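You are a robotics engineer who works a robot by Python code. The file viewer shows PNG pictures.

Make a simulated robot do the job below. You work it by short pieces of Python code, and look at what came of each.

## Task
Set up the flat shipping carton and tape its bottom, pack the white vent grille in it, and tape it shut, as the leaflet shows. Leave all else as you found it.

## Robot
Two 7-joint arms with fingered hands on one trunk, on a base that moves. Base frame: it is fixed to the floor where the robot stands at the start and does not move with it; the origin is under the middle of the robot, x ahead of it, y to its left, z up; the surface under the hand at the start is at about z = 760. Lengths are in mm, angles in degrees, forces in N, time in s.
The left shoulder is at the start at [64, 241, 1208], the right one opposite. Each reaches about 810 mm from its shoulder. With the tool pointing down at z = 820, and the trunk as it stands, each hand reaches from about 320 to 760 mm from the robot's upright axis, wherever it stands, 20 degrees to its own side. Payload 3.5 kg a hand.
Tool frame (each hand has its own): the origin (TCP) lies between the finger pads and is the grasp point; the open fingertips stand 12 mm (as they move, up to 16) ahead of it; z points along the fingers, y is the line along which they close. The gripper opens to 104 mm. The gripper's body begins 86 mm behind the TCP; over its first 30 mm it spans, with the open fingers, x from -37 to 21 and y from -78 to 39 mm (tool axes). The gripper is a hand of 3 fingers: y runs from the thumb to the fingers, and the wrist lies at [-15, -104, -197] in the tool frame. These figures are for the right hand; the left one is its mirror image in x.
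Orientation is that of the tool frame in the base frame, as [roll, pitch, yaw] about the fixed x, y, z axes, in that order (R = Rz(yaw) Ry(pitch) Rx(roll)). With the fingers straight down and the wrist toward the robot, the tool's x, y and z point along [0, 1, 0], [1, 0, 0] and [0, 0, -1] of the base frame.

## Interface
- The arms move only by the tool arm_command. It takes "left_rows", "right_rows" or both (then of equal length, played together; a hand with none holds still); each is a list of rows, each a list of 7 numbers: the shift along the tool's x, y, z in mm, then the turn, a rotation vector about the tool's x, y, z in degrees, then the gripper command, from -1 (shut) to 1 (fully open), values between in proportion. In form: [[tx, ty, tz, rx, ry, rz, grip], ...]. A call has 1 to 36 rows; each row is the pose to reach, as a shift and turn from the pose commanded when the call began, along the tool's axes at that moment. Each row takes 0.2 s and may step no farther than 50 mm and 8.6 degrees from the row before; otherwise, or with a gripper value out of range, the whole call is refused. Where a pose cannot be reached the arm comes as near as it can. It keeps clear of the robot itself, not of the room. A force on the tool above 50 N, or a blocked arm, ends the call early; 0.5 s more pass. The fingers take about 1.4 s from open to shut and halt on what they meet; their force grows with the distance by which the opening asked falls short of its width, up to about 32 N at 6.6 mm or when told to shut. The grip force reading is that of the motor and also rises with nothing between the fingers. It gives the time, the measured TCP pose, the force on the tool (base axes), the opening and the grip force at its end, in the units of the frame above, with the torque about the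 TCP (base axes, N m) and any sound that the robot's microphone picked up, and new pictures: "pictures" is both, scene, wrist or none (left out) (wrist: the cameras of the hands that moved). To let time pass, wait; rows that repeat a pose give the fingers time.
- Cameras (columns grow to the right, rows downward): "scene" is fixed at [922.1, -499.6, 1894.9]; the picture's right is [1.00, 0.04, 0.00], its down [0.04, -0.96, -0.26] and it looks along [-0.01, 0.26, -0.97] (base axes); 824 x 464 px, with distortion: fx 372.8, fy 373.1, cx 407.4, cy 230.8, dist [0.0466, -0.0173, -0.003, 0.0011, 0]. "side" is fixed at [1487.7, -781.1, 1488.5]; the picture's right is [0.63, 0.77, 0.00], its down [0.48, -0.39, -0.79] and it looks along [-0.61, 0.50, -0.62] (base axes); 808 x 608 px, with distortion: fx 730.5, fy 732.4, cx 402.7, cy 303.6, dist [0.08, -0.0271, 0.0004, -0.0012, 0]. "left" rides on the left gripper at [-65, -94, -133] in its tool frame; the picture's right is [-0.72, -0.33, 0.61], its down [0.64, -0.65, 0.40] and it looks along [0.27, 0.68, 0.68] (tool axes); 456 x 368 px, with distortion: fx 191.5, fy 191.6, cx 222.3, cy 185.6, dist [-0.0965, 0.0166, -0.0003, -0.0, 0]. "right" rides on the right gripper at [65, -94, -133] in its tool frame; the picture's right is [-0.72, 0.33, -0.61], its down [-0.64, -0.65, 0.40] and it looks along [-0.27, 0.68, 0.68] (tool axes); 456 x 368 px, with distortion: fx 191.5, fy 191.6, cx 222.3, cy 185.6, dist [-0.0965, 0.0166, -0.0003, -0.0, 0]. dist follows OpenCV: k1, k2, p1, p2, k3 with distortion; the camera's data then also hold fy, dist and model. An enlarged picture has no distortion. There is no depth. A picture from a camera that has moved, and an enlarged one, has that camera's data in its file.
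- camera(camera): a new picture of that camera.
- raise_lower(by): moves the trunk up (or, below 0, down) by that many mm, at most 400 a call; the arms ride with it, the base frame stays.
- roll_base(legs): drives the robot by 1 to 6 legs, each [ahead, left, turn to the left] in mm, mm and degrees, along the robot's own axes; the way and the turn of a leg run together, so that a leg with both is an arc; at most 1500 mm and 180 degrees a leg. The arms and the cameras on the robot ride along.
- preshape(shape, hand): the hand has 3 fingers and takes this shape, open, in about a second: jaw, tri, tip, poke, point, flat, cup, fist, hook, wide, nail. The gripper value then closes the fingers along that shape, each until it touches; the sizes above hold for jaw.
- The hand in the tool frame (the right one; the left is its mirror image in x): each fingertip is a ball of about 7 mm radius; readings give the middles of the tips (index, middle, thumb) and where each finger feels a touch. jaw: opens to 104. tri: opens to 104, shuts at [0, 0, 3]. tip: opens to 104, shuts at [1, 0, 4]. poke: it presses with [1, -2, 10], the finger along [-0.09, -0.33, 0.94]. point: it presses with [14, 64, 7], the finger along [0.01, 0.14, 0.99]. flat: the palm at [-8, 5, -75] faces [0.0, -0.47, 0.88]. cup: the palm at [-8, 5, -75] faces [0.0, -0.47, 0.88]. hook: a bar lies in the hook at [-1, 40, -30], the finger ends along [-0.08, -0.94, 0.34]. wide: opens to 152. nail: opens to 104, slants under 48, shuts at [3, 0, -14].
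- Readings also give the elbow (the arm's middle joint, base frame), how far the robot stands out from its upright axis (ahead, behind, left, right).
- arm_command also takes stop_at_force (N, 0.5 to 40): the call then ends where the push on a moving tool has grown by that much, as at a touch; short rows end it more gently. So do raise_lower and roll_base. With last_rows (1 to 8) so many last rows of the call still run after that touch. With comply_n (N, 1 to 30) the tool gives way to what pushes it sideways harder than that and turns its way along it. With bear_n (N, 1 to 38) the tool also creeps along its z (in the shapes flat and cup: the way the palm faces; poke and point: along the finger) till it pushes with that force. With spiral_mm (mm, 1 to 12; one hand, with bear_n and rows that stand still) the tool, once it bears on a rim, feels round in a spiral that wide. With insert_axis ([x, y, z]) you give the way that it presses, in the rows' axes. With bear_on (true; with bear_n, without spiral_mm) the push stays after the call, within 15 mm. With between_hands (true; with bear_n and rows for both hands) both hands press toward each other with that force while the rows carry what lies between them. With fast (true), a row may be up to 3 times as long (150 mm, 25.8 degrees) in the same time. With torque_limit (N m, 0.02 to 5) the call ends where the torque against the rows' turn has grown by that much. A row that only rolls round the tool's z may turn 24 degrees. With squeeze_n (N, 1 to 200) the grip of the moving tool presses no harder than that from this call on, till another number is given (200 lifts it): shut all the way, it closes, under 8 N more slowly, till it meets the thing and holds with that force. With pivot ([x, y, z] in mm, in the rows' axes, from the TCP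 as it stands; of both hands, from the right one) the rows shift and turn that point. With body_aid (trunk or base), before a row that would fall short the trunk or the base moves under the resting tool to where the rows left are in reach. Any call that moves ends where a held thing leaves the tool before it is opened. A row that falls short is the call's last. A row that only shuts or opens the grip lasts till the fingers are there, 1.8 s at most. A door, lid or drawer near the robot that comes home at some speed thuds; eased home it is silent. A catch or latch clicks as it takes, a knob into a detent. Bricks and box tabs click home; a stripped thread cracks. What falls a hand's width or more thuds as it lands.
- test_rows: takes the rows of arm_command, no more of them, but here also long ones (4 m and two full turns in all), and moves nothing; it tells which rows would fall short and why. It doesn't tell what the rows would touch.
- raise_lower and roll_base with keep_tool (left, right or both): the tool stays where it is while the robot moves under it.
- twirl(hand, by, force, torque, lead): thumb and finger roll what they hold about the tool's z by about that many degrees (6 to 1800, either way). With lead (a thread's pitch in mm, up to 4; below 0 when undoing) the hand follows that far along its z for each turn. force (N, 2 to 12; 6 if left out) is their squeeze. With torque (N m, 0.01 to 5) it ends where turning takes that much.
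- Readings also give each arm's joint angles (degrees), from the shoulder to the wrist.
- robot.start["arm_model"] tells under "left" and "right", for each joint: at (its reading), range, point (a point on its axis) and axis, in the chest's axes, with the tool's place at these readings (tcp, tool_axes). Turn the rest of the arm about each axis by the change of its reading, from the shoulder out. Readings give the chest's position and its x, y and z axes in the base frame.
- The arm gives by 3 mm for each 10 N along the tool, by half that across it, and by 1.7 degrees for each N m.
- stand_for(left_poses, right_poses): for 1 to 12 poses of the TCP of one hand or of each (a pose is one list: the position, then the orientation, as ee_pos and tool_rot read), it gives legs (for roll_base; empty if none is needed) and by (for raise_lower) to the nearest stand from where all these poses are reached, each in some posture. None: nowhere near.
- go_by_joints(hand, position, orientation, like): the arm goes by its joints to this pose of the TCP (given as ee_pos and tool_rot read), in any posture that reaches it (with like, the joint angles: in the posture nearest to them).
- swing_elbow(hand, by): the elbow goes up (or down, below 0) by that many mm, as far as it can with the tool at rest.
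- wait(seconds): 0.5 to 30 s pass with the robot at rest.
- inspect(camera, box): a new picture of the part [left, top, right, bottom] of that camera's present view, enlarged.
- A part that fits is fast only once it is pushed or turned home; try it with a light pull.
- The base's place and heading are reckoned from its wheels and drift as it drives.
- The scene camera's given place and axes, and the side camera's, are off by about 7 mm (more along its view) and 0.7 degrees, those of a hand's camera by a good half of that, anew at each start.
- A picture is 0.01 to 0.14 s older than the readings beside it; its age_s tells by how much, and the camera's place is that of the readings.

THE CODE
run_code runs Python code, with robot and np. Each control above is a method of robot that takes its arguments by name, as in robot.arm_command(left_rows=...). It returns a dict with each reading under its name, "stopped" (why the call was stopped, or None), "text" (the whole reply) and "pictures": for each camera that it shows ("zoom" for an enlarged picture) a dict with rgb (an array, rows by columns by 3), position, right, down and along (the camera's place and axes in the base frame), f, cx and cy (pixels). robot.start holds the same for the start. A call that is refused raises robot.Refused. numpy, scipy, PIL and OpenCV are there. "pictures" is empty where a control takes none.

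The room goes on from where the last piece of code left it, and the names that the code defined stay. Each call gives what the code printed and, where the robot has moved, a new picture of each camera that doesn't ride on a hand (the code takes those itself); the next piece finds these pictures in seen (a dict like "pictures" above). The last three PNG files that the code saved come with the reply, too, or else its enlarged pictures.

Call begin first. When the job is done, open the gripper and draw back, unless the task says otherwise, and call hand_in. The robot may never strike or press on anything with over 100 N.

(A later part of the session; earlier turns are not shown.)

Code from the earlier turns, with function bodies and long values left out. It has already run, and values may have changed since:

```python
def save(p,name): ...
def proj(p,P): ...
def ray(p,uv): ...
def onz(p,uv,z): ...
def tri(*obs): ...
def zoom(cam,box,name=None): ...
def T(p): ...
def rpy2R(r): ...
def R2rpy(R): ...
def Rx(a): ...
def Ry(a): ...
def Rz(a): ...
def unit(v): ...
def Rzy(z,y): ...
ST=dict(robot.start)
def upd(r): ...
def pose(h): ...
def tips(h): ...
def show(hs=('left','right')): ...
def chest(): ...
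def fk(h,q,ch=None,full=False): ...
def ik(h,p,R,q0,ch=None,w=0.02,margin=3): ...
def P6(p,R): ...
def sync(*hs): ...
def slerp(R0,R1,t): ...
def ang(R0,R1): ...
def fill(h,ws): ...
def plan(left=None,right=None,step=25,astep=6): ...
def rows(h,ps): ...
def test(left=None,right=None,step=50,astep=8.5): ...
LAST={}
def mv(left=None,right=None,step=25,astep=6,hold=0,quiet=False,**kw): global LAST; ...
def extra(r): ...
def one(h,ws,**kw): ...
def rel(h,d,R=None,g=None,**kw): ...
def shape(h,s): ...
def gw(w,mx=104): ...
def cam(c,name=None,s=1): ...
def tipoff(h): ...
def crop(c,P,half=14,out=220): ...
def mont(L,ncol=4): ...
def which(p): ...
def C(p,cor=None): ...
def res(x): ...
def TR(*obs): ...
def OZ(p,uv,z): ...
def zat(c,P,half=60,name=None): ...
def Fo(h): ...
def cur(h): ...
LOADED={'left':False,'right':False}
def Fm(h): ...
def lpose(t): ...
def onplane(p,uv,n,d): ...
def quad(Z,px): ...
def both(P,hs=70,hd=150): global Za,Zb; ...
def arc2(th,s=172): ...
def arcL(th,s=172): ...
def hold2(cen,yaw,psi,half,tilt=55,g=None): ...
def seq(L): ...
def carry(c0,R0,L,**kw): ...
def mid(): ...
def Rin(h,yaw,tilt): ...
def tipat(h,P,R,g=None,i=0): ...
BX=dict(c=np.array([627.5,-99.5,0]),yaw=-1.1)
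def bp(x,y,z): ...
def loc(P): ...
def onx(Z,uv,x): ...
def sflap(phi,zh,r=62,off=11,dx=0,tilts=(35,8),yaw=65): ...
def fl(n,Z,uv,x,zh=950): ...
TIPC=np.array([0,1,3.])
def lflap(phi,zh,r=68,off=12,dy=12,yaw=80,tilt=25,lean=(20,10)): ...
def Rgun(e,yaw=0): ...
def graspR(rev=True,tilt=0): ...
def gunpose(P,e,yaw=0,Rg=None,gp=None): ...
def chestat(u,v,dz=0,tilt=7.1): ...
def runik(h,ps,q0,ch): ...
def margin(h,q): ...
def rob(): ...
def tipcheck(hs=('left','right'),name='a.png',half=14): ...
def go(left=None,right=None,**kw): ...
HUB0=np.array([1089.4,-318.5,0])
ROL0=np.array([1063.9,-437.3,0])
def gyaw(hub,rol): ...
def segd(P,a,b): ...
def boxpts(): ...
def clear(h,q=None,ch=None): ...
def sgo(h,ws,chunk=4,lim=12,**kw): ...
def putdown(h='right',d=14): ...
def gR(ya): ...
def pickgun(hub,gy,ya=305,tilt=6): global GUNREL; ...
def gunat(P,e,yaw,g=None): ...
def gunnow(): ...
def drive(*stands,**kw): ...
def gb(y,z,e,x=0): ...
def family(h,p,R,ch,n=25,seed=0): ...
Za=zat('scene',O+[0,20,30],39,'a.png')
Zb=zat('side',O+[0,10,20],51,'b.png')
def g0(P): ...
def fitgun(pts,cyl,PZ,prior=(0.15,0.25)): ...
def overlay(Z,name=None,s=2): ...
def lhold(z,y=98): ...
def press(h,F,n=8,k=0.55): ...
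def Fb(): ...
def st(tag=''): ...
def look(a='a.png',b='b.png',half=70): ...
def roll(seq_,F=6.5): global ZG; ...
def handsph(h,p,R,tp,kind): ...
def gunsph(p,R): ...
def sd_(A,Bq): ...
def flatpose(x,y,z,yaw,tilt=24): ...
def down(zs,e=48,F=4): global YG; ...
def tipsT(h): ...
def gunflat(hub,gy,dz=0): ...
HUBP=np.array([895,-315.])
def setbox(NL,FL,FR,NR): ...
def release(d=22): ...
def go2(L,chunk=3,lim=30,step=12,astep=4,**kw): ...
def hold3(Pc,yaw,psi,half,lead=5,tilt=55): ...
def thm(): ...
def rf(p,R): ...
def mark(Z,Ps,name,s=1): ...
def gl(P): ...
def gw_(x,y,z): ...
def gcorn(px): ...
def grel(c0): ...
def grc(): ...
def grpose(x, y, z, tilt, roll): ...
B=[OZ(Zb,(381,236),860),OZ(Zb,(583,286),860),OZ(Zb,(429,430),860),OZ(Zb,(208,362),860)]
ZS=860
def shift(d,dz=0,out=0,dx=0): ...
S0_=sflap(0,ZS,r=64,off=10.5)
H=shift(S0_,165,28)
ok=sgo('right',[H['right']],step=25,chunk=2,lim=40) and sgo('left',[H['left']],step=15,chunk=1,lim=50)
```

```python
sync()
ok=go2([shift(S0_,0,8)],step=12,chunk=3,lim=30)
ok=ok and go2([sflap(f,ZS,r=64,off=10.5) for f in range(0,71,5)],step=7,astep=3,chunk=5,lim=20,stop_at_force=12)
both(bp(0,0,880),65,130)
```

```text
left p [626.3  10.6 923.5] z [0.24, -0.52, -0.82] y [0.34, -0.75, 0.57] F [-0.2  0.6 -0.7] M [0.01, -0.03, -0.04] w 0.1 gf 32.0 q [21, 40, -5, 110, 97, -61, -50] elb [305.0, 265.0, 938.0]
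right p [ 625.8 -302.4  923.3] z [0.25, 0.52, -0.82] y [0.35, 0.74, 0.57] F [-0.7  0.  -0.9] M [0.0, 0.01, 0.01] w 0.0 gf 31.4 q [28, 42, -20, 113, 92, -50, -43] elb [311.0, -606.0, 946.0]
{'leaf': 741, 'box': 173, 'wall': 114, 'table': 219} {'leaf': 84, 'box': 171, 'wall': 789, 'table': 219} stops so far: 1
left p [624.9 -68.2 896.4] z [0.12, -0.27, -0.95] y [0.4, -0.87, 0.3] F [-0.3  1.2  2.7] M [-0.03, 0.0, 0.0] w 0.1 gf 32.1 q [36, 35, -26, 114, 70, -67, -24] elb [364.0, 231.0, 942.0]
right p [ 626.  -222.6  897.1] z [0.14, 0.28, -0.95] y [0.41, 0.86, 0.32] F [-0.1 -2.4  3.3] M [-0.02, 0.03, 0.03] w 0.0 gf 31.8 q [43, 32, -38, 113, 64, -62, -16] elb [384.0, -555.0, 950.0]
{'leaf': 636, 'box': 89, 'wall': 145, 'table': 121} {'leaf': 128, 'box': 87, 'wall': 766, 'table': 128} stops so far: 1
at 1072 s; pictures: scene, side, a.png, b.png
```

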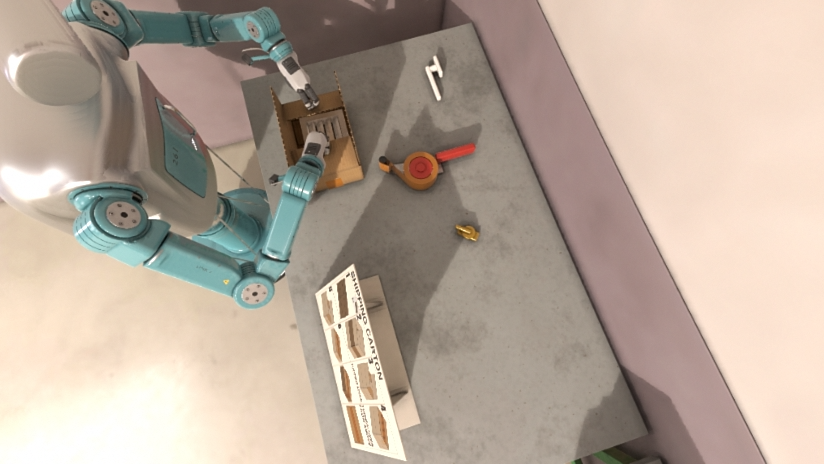

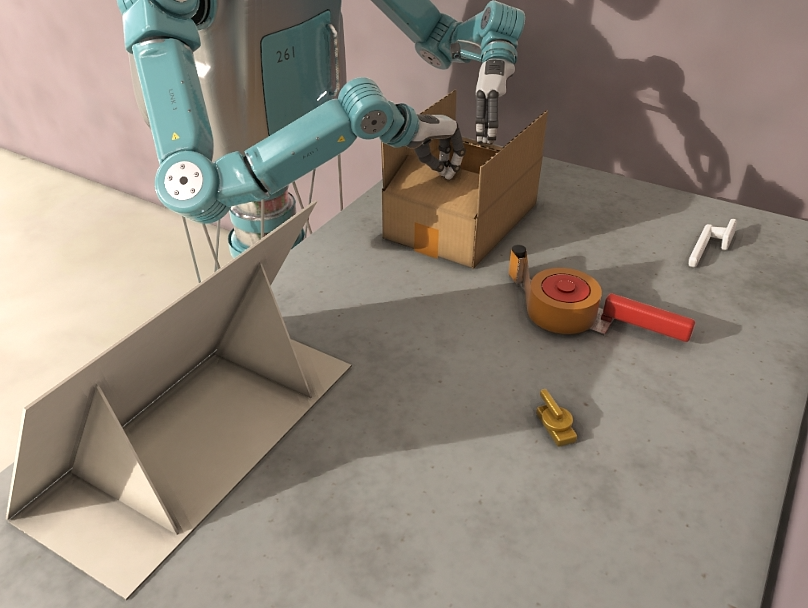

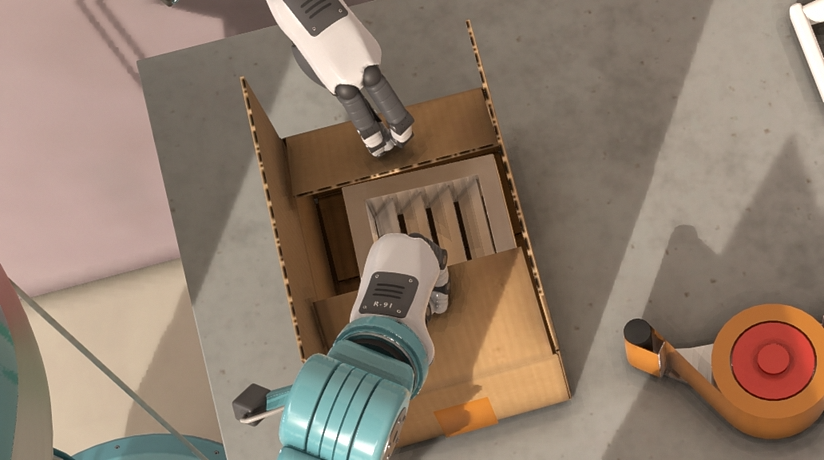

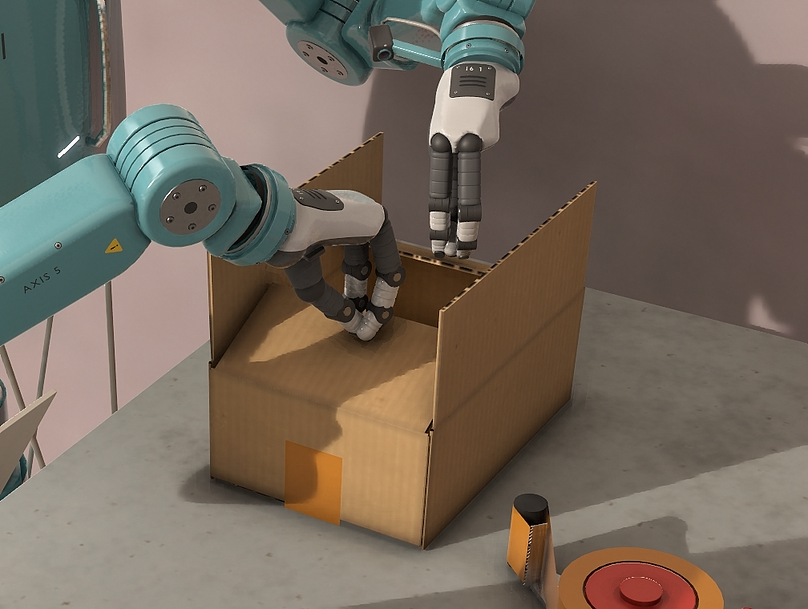

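```python
LOADED['left']=LOADED['right']=True
ok=go2([sflap(f,ZS,r=64,off=10.5) for f in list(range(75,126,5))+[127]],step=7,astep=3,chunk=4,lim=8,stop_at_force=8)
both(bp(0,0,880),65,130)
```

```text
left p [623.7 -73.1 833.5] z [0.01, -0.01, -1.0] y [0.41, -0.91, 0.02] F [-0.2 -0.9  2.9] M [0.03, -0.01, -0.01] w 0.1 gf 5.3 q [42, 30, -38, 107, 58, -76, -19] elb [391.0, 205.0, 945.0]
right p [ 625.5 -216.   836.8] z [0.01, 0.02, -1.0] y [0.42, 0.91, 0.02] F [-0.1  4.   3.1] M [0.04, -0.04, 0.06] w 0.0 gf 14.8 q [49, 25, -48, 103, 56, -72, -13] elb [414.0, -519.0, 952.0]
{'leaf': 581, 'box': 37, 'wall': 172, 'table': 121} {'leaf': 117, 'box': 36, 'wall': 714, 'table': 131} stops so far: 1
at 1079 s; pictures: scene, side, a.png, b.png
```

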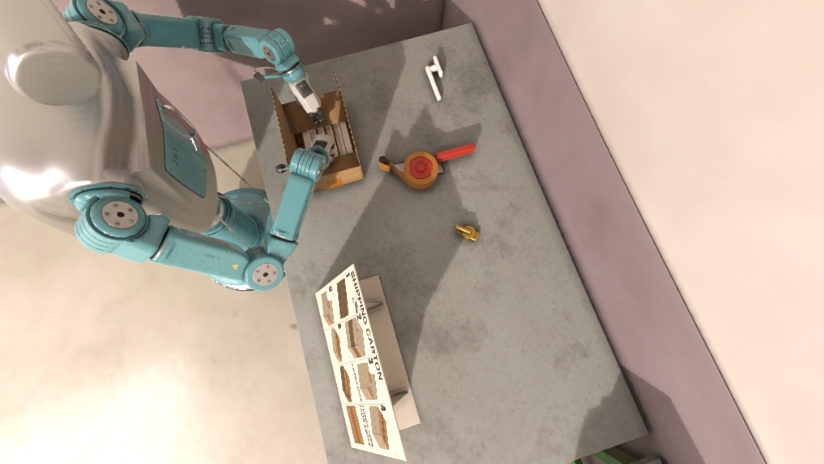

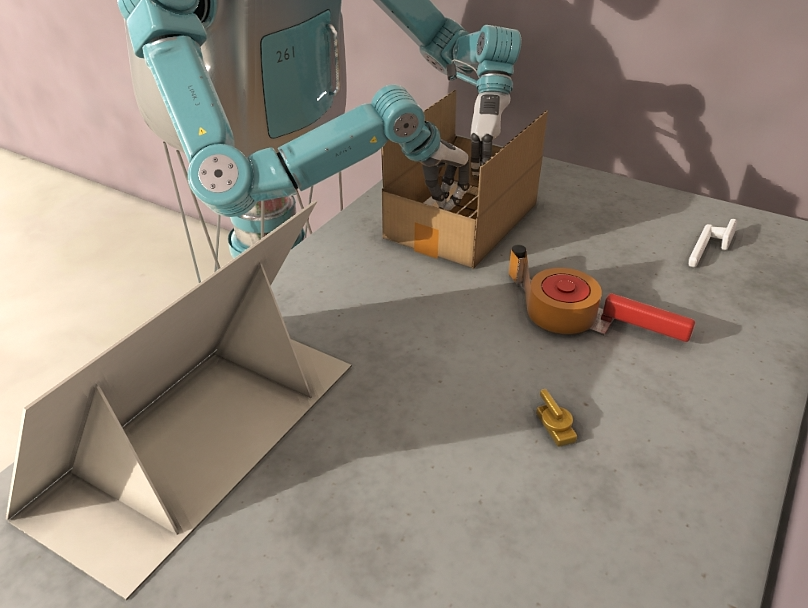

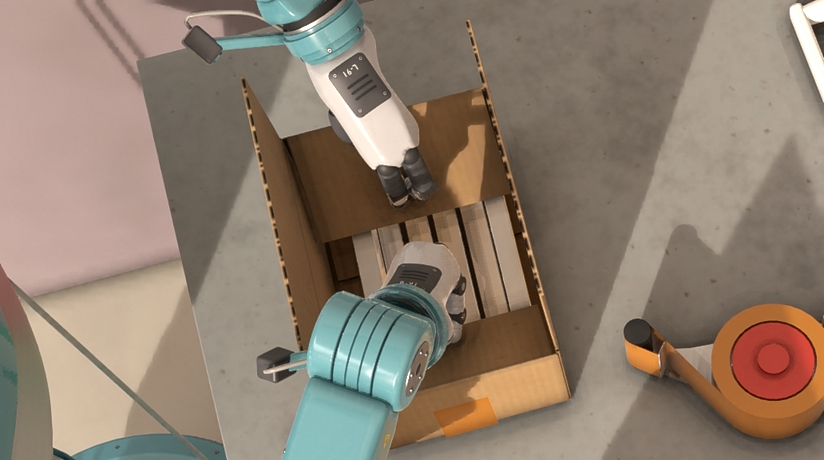

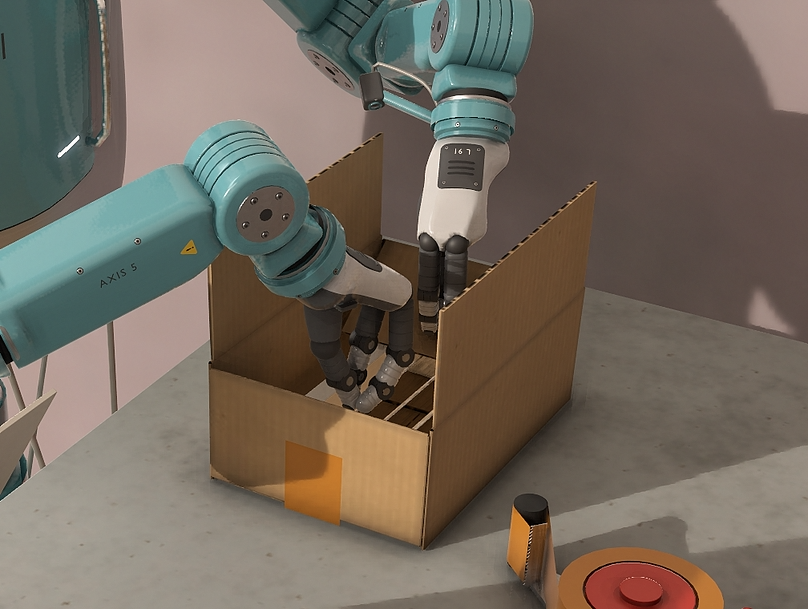

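```python
ok=go2([sflap(f,ZS,r=64,off=10.5) for f in (115,100,85,75)],step=9,astep=3,chunk=4,lim=8)
ok=ok and go2([shift(sflap(75,ZS,r=64,off=10.5),115,15)],step=15,chunk=4,lim=15)
LOADED['left']=LOADED['right']=False;sync()
ZL=864
LF=lambda f,**k: lflap(f,ZL,lean=(15,10),dy=5,**k)
def lout(d,dz=0,out=0): return {h:(d[h][0]+Rz(BX['yaw'])@np.array([s*out,0,dz]),d[h][1],None) for h,s in(('left',1),('right',-1))}
print(TIPC)
print(test(**seq([lout(LF(0),70,12),lout(LF(0),0,10)]+[LF(f) for f in range(0,111,10)])))
both(bp(0,0,880),65,130)
```

```text
left p [622.3 -70.5 890.1] z [0.12, -0.25, -0.96] y [0.4, -0.87, 0.28] F [ 0.3 -0.3  0.4] M [0.01, -0.01, -0.03] w 0.1 gf 24.2 q [36, 35, -27, 114, 69, -67, -23] elb [366.0, 230.0, 943.0]
right p [ 627.2 -219.2  888.8] z [0.13, 0.25, -0.96] y [0.41, 0.87, 0.28] F [ 0.4 -0.4  0.2] M [0.03, 0.01, -0.03] w 0.0 gf 24.2 q [44, 31, -40, 112, 62, -63, -15] elb [387.0, -553.0, 945.0]
{'leaf': 630, 'box': 81, 'wall': 146, 'table': 119} {'leaf': 124, 'box': 78, 'wall': 759, 'table': 126} stops so far: 1
left p [ 626.   -55.  1003.9] z [0.12, -0.25, -0.96] y [0.4, -0.87, 0.28] F [-1.3  0.5  0.1] M [-0.01, 0.03, -0.03] w 0.1 gf 31.9 q [52, 36, -23, 118, 77, -80, -12] elb [416.0, 237.0, 989.0]
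right p [ 626.6 -238.5 1003.6] z [0.12, 0.25, -0.96] y [0.41, 0.87, 0.28] F [-0.3 -0.4  0. ] M [-0.01, -0.03, 0.01] w 0.0 gf 32.4 q [58, 32, -34, 117, 71, -76, -5] elb [430.0, -560.0, 998.0]
{'leaf': 657, 'box': 172, 'wall': 139, 'table': 165} {'leaf': 108, 'box': 179, 'wall': 776, 'table': 174} stops so far: 1
[0. 1. 3.]
every row is in reach
left fingertips at the last pose, as now bent (base frame): [[656.0, 80.0, 856.0], [674.0, 84.0, 853.0], [669.0, 75.0, 863.0]]
right fingertips at the last pose, as now bent (base frame): [[615.0, 55.0, 854.0], [630.0, 63.0, 858.0], [622.0, 59.0, 859.0]]
at 1087 s; pictures: scene, side, a.png, b.png
```

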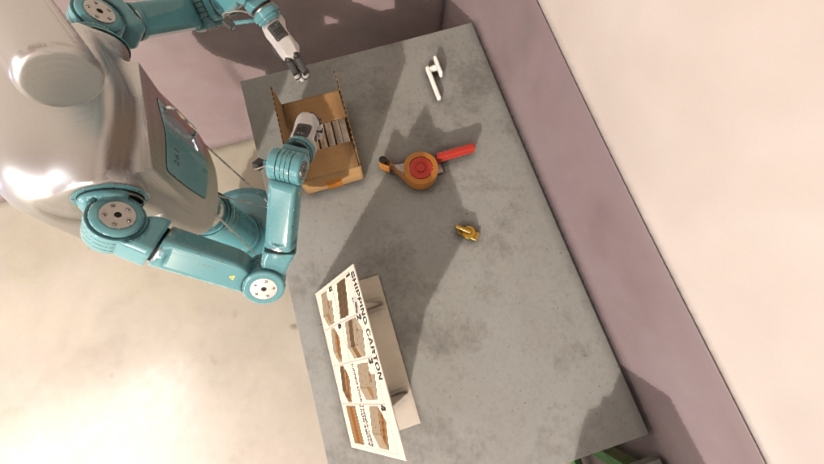

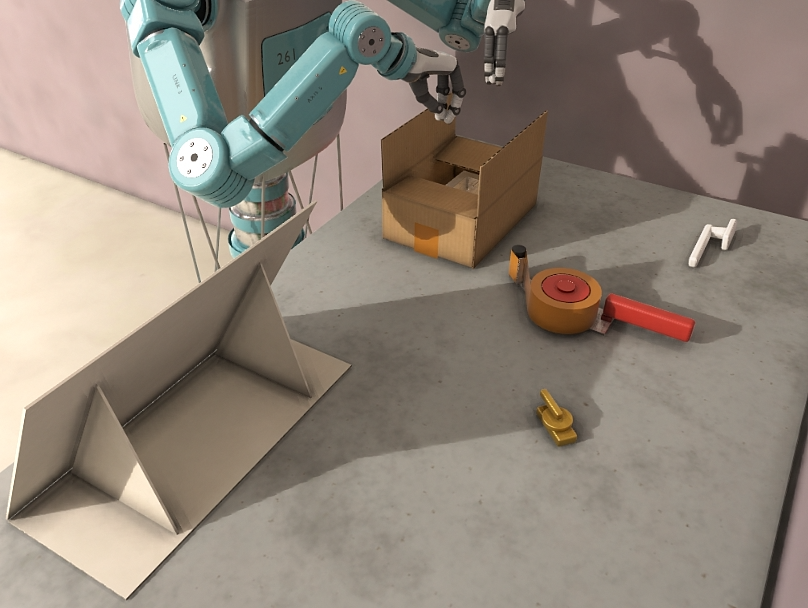

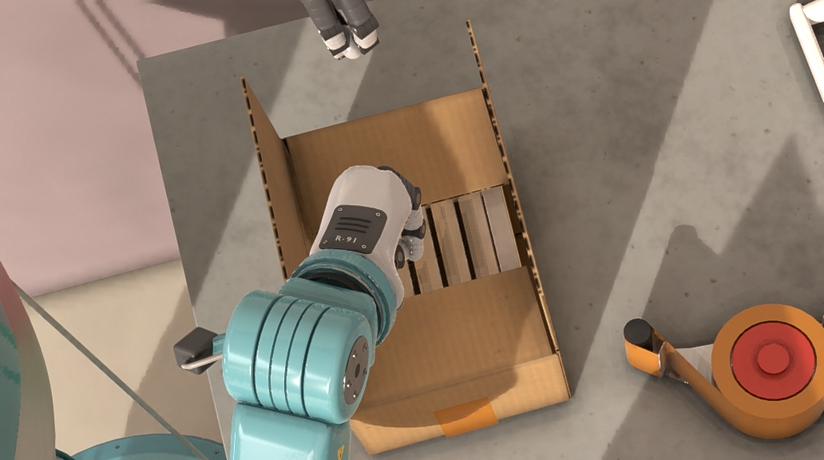

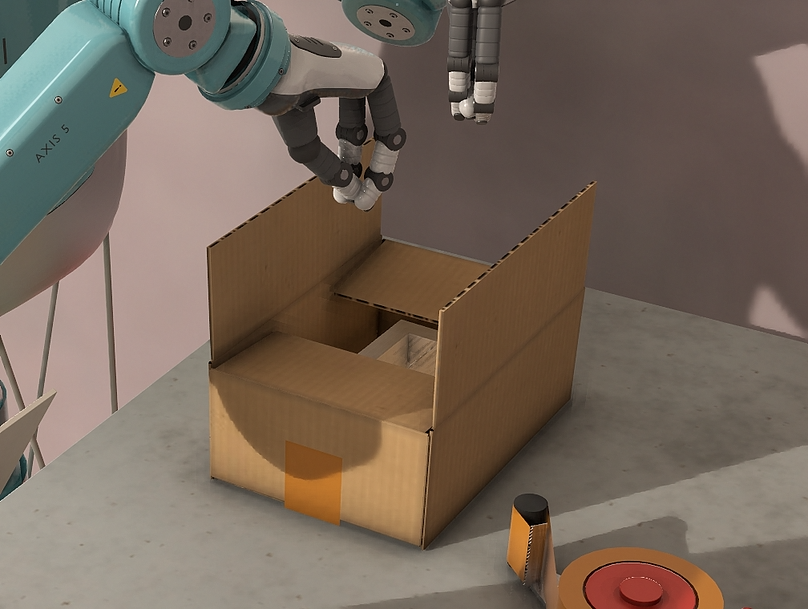

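```python
for f in (60,80,90,100,105):
    d=LF(f);print(f,round(sd_(*[handsph(h,d[h][0],d[h][1],ST[h+'_fingertips'],'jaw') for h in d]),1),end='; ')
print()
ok=go2([lout(LF(0),75,12)],step=15,chunk=3,lim=25)
ok=ok and go2([lout(LF(0),0,10)],step=10,chunk=3,lim=20,stop_at_force=5)
both(bp(0,0,880),65,130)
```

```text
60 47.0; 80 21.9; 90 16.5; 100 14.0; 105 14.0; 
left p [ 752.5 -142.3 1009.6] z [-0.17, -0.42, -0.89] y [0.26, -0.89, 0.37] F [-0.6 -0.2 -0.5] M [0.04, -0.0, 0.01] w 0.1 gf 31.2 q [77, 10, -30, 51, 89, -85, -45] elb [515.0, 102.0, 1064.0]
right p [ 503.8 -151.9 1009.3] z [0.31, 0.42, -0.85] y [0.05, 0.89, 0.45] F [-0.8 -0.1  0.3] M [-0.04, 0.0, 0.02] w 0.0 gf 32.1 q [48, 28, -41, 142, 58, -68, -7] elb [404.0, -535.0, 952.0]
{'leaf': 608, 'box': 97, 'wall': 275, 'table': 242} {'leaf': 117, 'box': 150, 'wall': 723, 'table': 128} stops so far: 1
left p [ 751.  -140.9  935.1] z [-0.17, -0.42, -0.89] y [0.25, -0.89, 0.37] F [ 0.1 -0.6  0.4] M [-0.02, -0.02, -0.01] w 0.1 gf 32.3 q [71, 9, -30, 48, 88, -82, -53] elb [505.0, 102.0, 1030.0]
right p [ 505.9 -150.1  935.4] z [0.31, 0.42, -0.85] y [0.05, 0.89, 0.45] F [0.4 0.4 0.8] M [0.0, 0.03, -0.01] w 0.0 gf 31.7 q [36, 32, -46, 137, 52, -57, -18] elb [354.0, -552.0, 923.0]
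{'leaf': 601, 'box': 78, 'wall': 277, 'table': 209} {'leaf': 140, 'box': 91, 'wall': 720, 'table': 102} stops so far: 1
at 1096 s; pictures: scene, side, a.png, b.png
```

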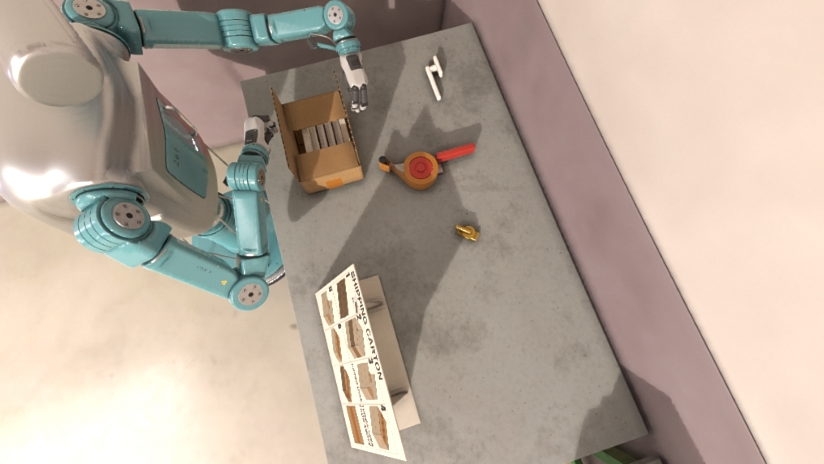

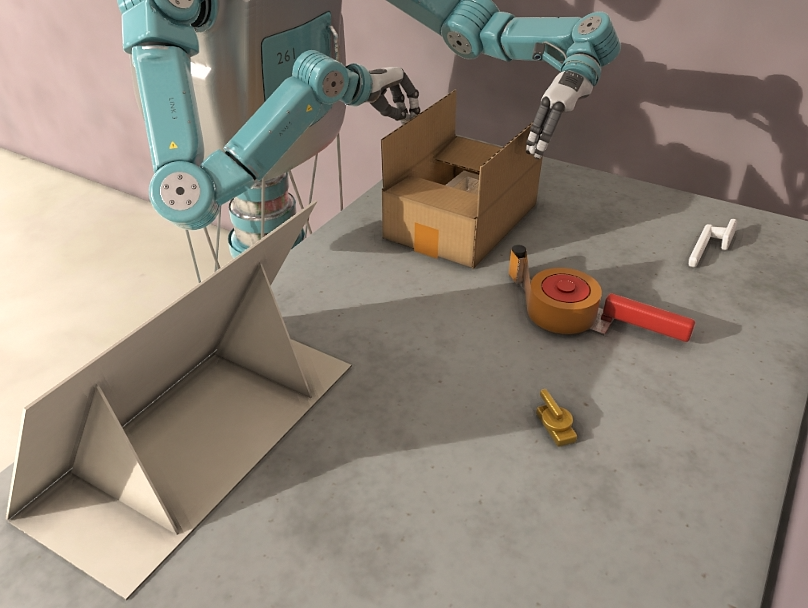

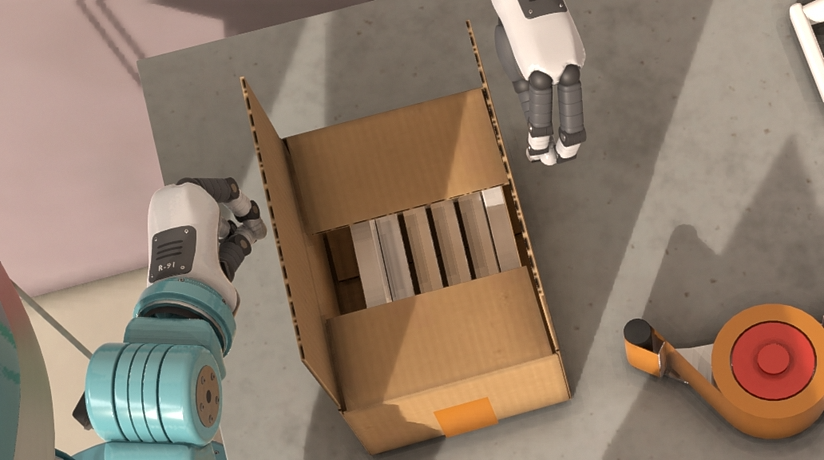

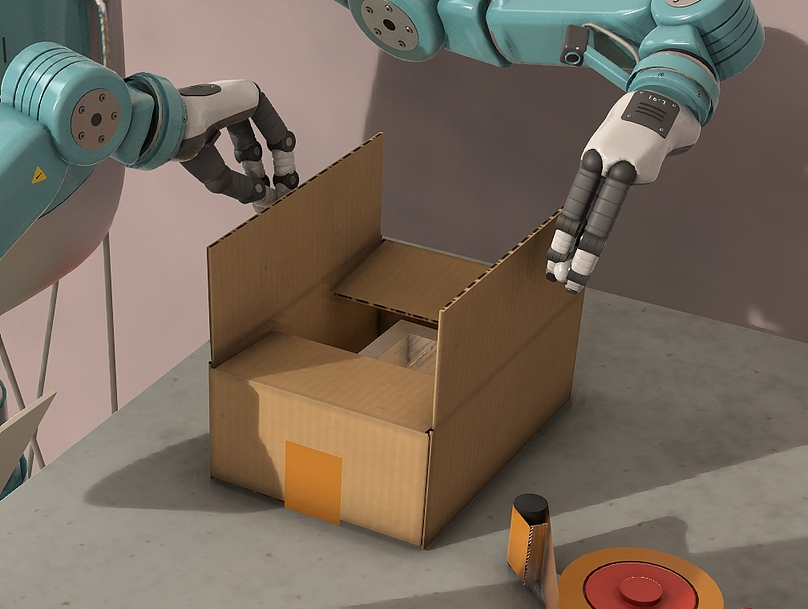

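```python
LF=lambda f,**k: lflap(f,ZL,lean=(15,10),dy=float(np.interp(f,[0,55,85],[-2,-2,4])),**k)
LOADED['left']=LOADED['right']=True;sync()
ok=go2([lout(LF(0),0,3)]+[LF(f) for f in range(0,61,5)],step=7,astep=3,chunk=5,lim=10,stop_at_force=12)
both(bp(0,0,880),65,130)
```

```text
left p [ 668.9 -148.4  913.3] z [-0.12, -0.42, -0.9] y [0.23, -0.89, 0.38] F [ 2.8 -0.8  2.8] M [-0.01, -0.04, -0.02] w 0.1 gf 31.7 q [52, 17, -30, 84, 84, -77, -39] elb [441.0, 144.0, 958.0]
right p [ 587.8 -147.3  915.3] z [0.26, 0.42, -0.87] y [0.08, 0.89, 0.45] F [-3.3  1.7  3.5] M [0.02, -0.03, 0.02] w 0.0 gf 32.1 q [44, 28, -46, 117, 66, -52, -30] elb [390.0, -537.0, 940.0]
{'leaf': 581, 'box': 53, 'wall': 233, 'table': 135} {'leaf': 123, 'box': 49, 'wall': 719, 'table': 117} stops so far: 1
at 1101 s; pictures: scene, side, a.png, b.png
```

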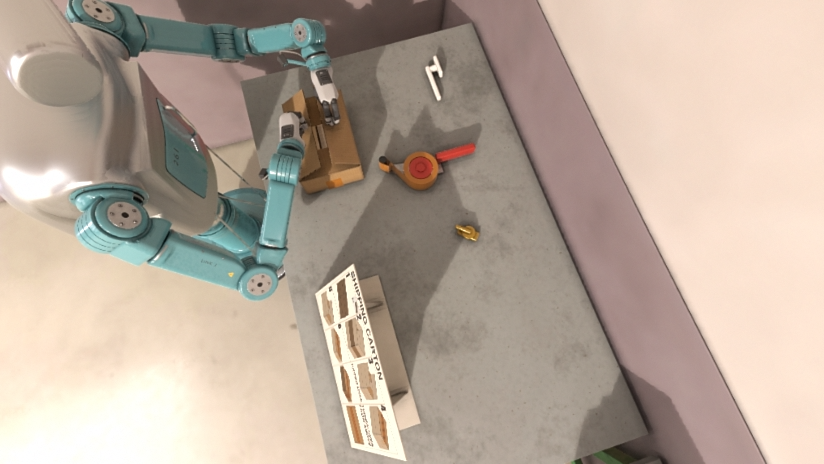

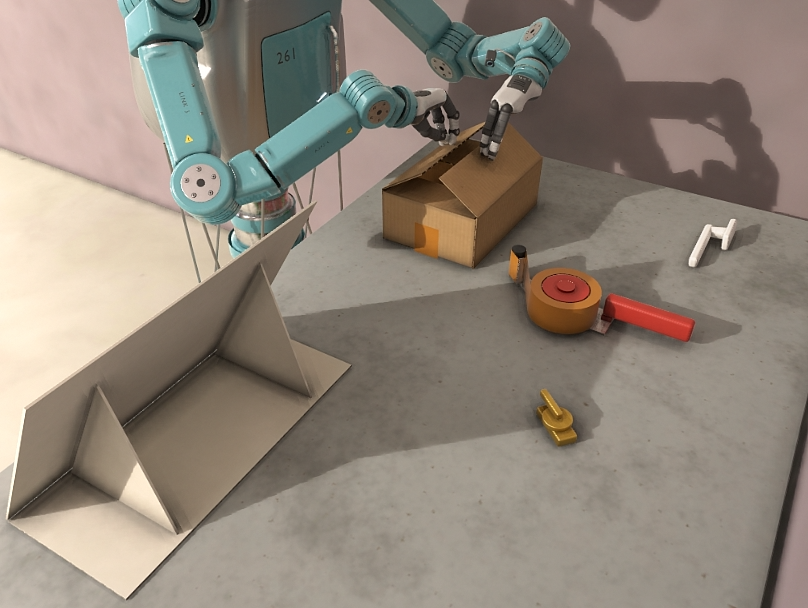

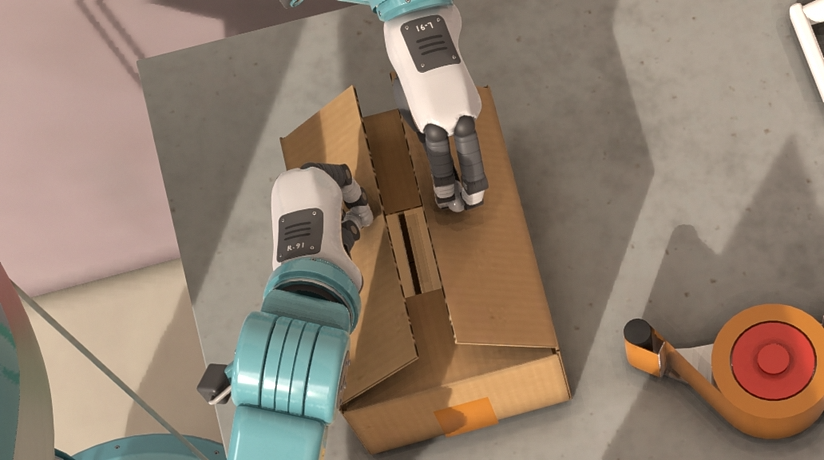

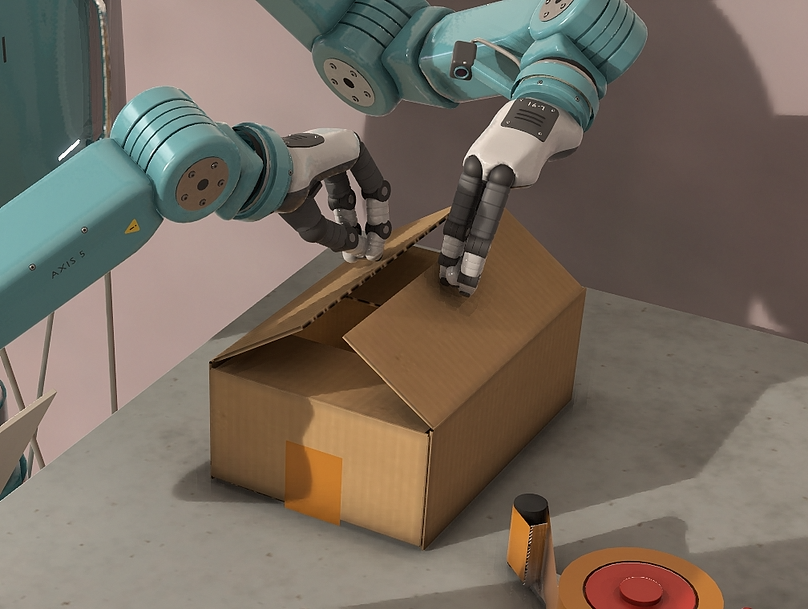

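```python
ok=go2([LF(f) for f in (65,70,75,80,85,88)],step=6,astep=3,chunk=6,lim=5,stop_at_force=8)
for f in (91,94,97):
    if not ok:break
    d=LF(f);mv(left=d['left'],right=d['right'],step=2,hold=3,quiet=True,stop_at_force=8);print(f,Fm('left'),Fm('right'),loc(tips('left').mean(0)),loc(tips('right').mean(0)))
    if LAST['stopped'] or min(Fm('left')[2],Fm('right')[2])>8:break
both(bp(0,0,880),65,130)
```

```text
left p [ 652.9 -144.1  883.3] z [-0.09, -0.42, -0.9] y [0.22, -0.89, 0.39] F [ 3.1 -0.3  5.8] M [-0.01, -0.13, -0.01] w 0.1 gf 32.6 q [47, 19, -29, 88, 83, -74, -42] elb [422.0, 154.0, 941.0]
right p [ 601.9 -153.1  884.9] z [0.25, 0.42, -0.88] y [0.09, 0.89, 0.45] F [-3.5  0.9  5.3] M [0.01, 0.04, 0.01] w 0.0 gf 32.1 q [43, 28, -47, 110, 70, -50, -37] elb [386.0, -536.0, 936.0]
{'leaf': 584, 'box': 31, 'wall': 224, 'table': 117} {'leaf': 125, 'box': 28, 'wall': 723, 'table': 115} stops so far: 1
91 [ 1.8 -0.7  5.5] [-2.5 -0.4  5.1] [ 25.7   2.  879.7] [-22.2  -3.9 879.7]
94 [ 1.2 -1.8  5.1] [-2.1  0.6  4.8] [ 25.6   1.1 877.8] [-22.2  -5.6 877.5]
97 [-1.8 -3.6 11.2] [-1.5  0.4  6.8] [ 25.9   1.  876.7] [-20.8  -4.5 875.6]
at 1108 s; pictures: scene, side, a.png, b.png
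```

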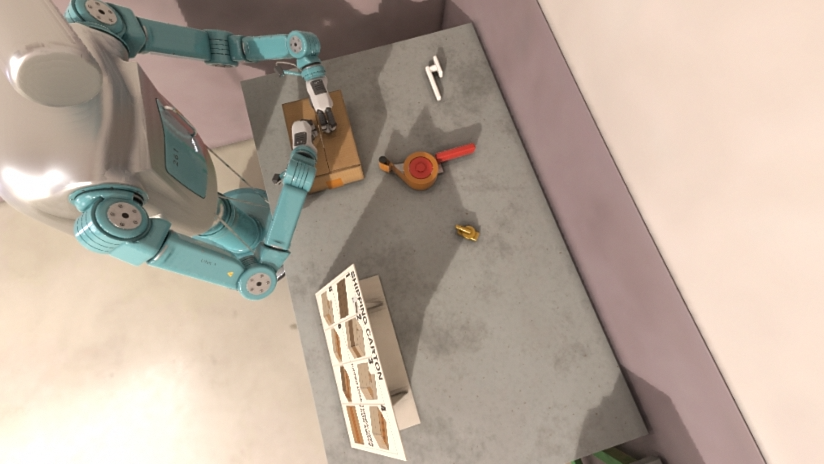

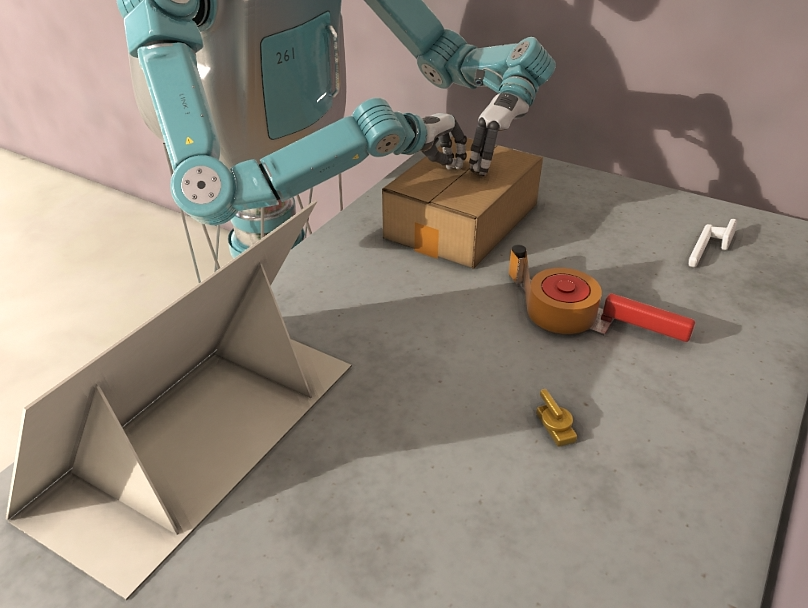

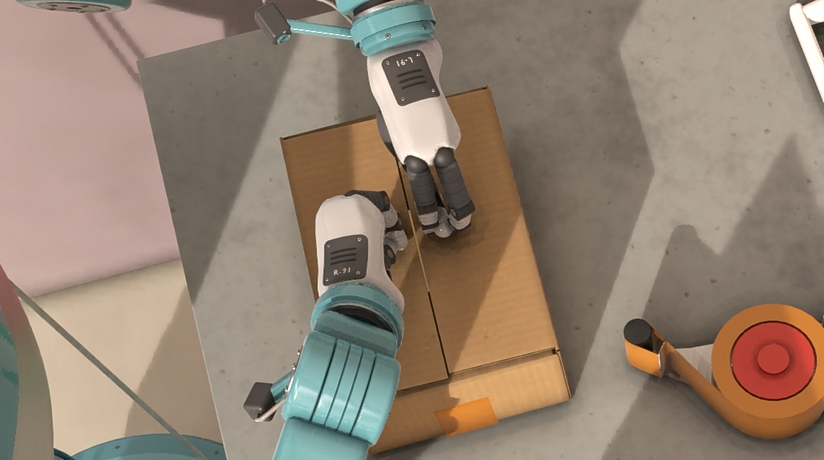

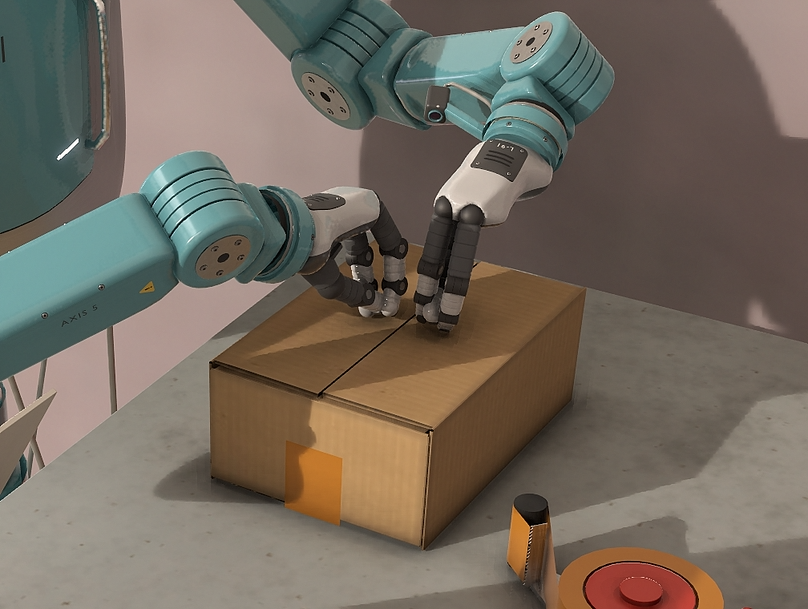

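```python
for n,a,b in [('FL',(489,87),(585,288)),('FR',(556,349),(431,429)),('seamR',(449,377),(320,395))]:print(n,TR((Za,a),(Zb,b)))
print(OZ(Za,(281,137),866),OZ(Zb,(212,362),866),OZ(Za,(400,168),866),OZ(Za,(449,377),866))
mv(**seq([LF(f) for f in (90,80,70,60)]),step=6,quiet=True)
LOADED['left']=LOADED['right']=False;sync()
d=LF(60)
go2([{'left':(d['left'][0]+[0,30,70],d['left'][1],None),'right':(d['right'][0]+[0,-30,70],d['right'][1],None)}],step=15,lim=15)
both(bp(0,0,880),65,130)
```

```text
FL (array([726. , -21.1, 863. ]), [0.2, 0.2])
FR (array([ 718.4, -279.6,  863.4]), [0.2, 0.2])
seamR (array([ 627.7, -278.2,  862.3]), [0.4, 0.4])
[541.6 -21.2 866. ] [ 538.9 -283.6  866. ] [633.1 -79.7 866. ] [ 627.6 -280.3  866. ]
left p [ 665.6 -115.2  981.1] z [-0.11, -0.41, -0.9] y [0.24, -0.89, 0.38] F [ 0.8  0.4 -0.2] M [-0.02, 0.03, -0.01] w 0.1 gf 32.0 q [57, 22, -26, 89, 88, -83, -32] elb [458.0, 169.0, 980.0]
right p [ 589.1 -177.8  982.8] z [0.26, 0.42, -0.87] y [0.07, 0.89, 0.45] F [-0.3 -0.1  0.3] M [-0.03, -0.01, -0.02] w 0.0 gf 32.0 q [51, 32, -40, 122, 73, -60, -25] elb [413.0, -556.0, 968.0]
{'leaf': 619, 'box': 115, 'wall': 211, 'table': 160} {'leaf': 114, 'box': 125, 'wall': 748, 'table': 147} stops so far: 1
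at 1112 s; pictures: scene, side, a.png, b.png
```

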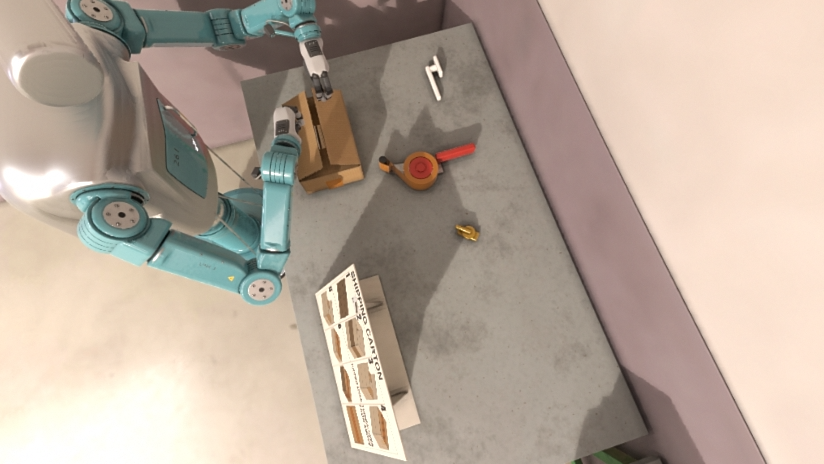

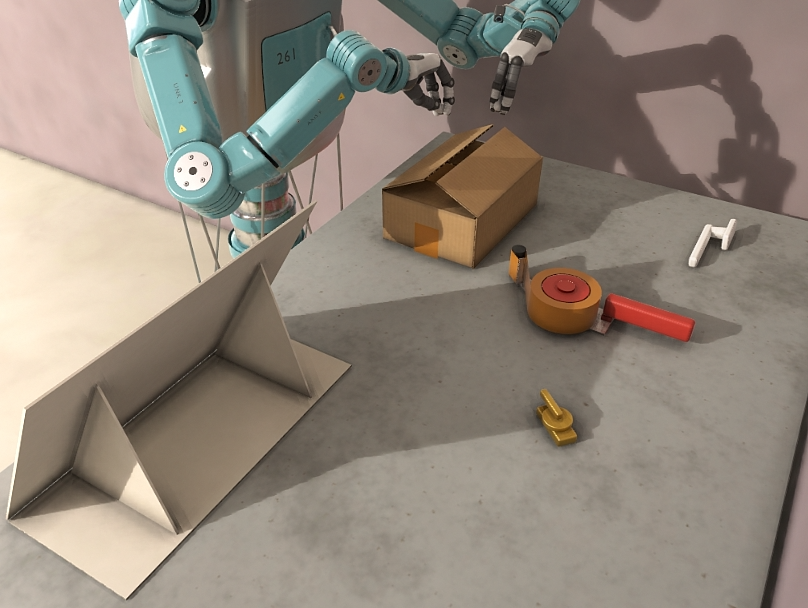

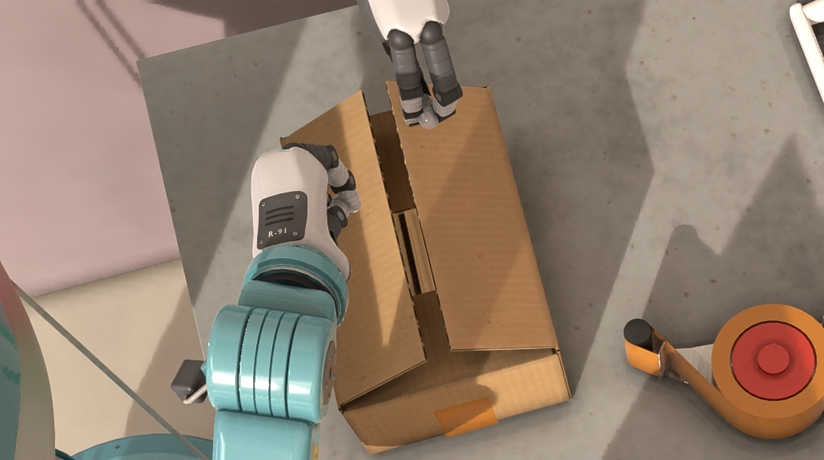

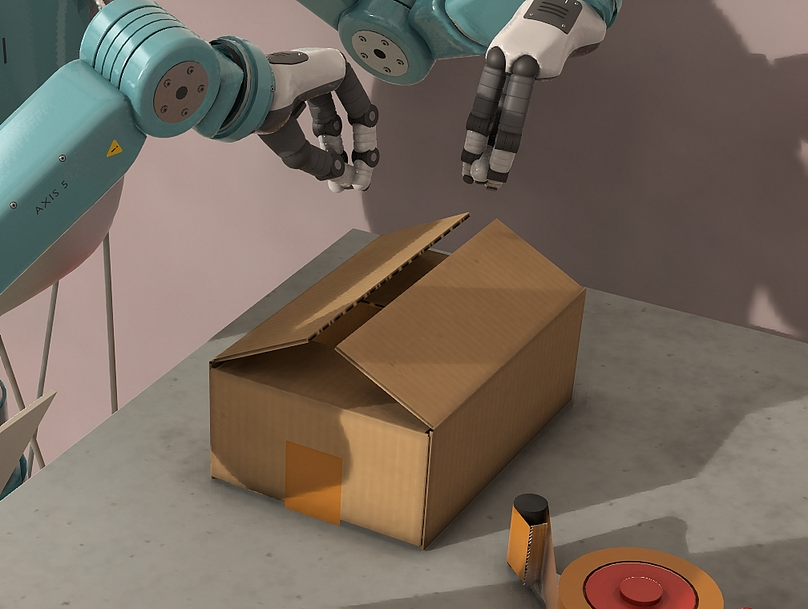

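```python
TOP=866;BX['top']=906;BX['ridge']=40
BOXT=dict(c=np.array([630.8,-150.2,0.]),yaw=-1.3)   # as the fixed cameras see it
r=upd(robot.raise_lower(by=70));sync();print(extra(r),chest()[0])
both(np.r_[HUBP,800],40,75)
```

```text
stops so far: 1 [ 182.  -168.7 1226.7]
at 1114 s; pictures: scene, side, a.png, b.png
```

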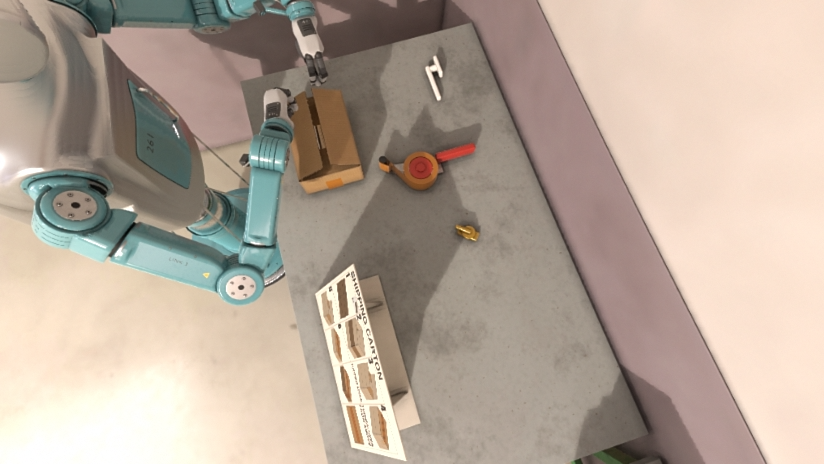

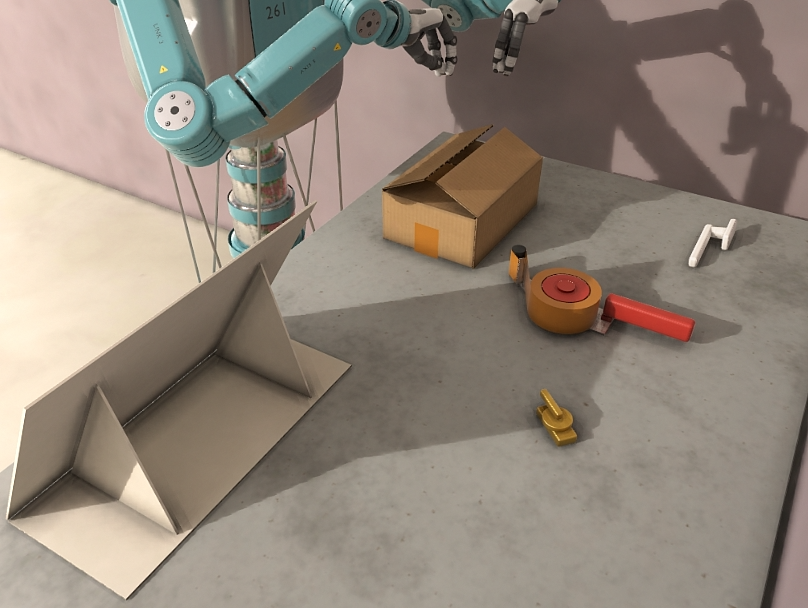

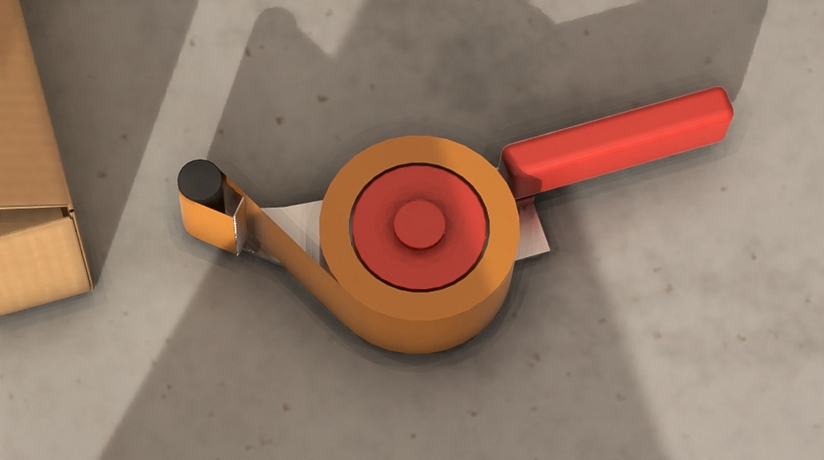

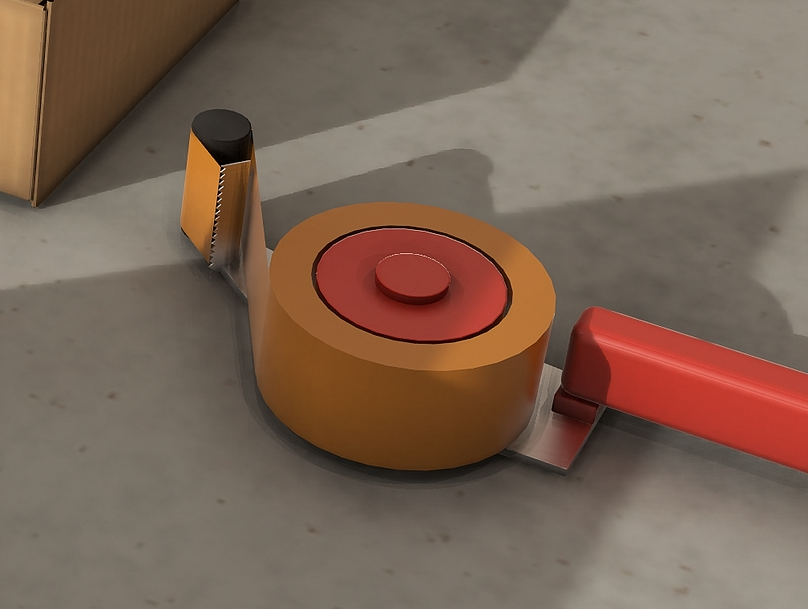

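```python
ZaG,ZbG=Za,Zb
drive((198,-179,-1),(198,-179,29.4))
shape('right','wide');print(ST['right_fingertips'],HUB0,ROL0)
```

```text
stops so far: 1 (array([ 199.3, -183.1]), 29.400000000000002)
left p [ 624.8  126.4 1049.9] z [0.11, -0.42, -0.9] y [0.66, -0.65, 0.38] F [ 0.4 -0.   0.6] M [0.0, -0.02, 0.01] w 0.1 gf 32.5 q [57, 19, -26, 83, 88, -84, -35] elb [299.0, 252.0, 1058.0]
right p [ 589.7   33.7 1052.4] z [0.01, 0.48, -0.88] y [-0.38, 0.81, 0.44] F [-0.6  0.1  0.3] M [-0.02, -0.03, -0.02] w 0.0 gf 31.8 q [52, 32, -43, 116, 77, -57, -27] elb [620.0, -387.0, 1054.0]
{'leaf': 796, 'box': 343, 'wall': 106, 'table': 378} {'leaf': 149, 'box': 123, 'wall': 533, 'table': 233}
[[7.3, 76.7, -10.0], [-10.5, 81.2, -10.6], [-0.1, -77.9, -10.0]] [1089.4 -318.5    0. ] [1063.9 -437.3    0. ]
at 1117 s; pictures: scene, side
```

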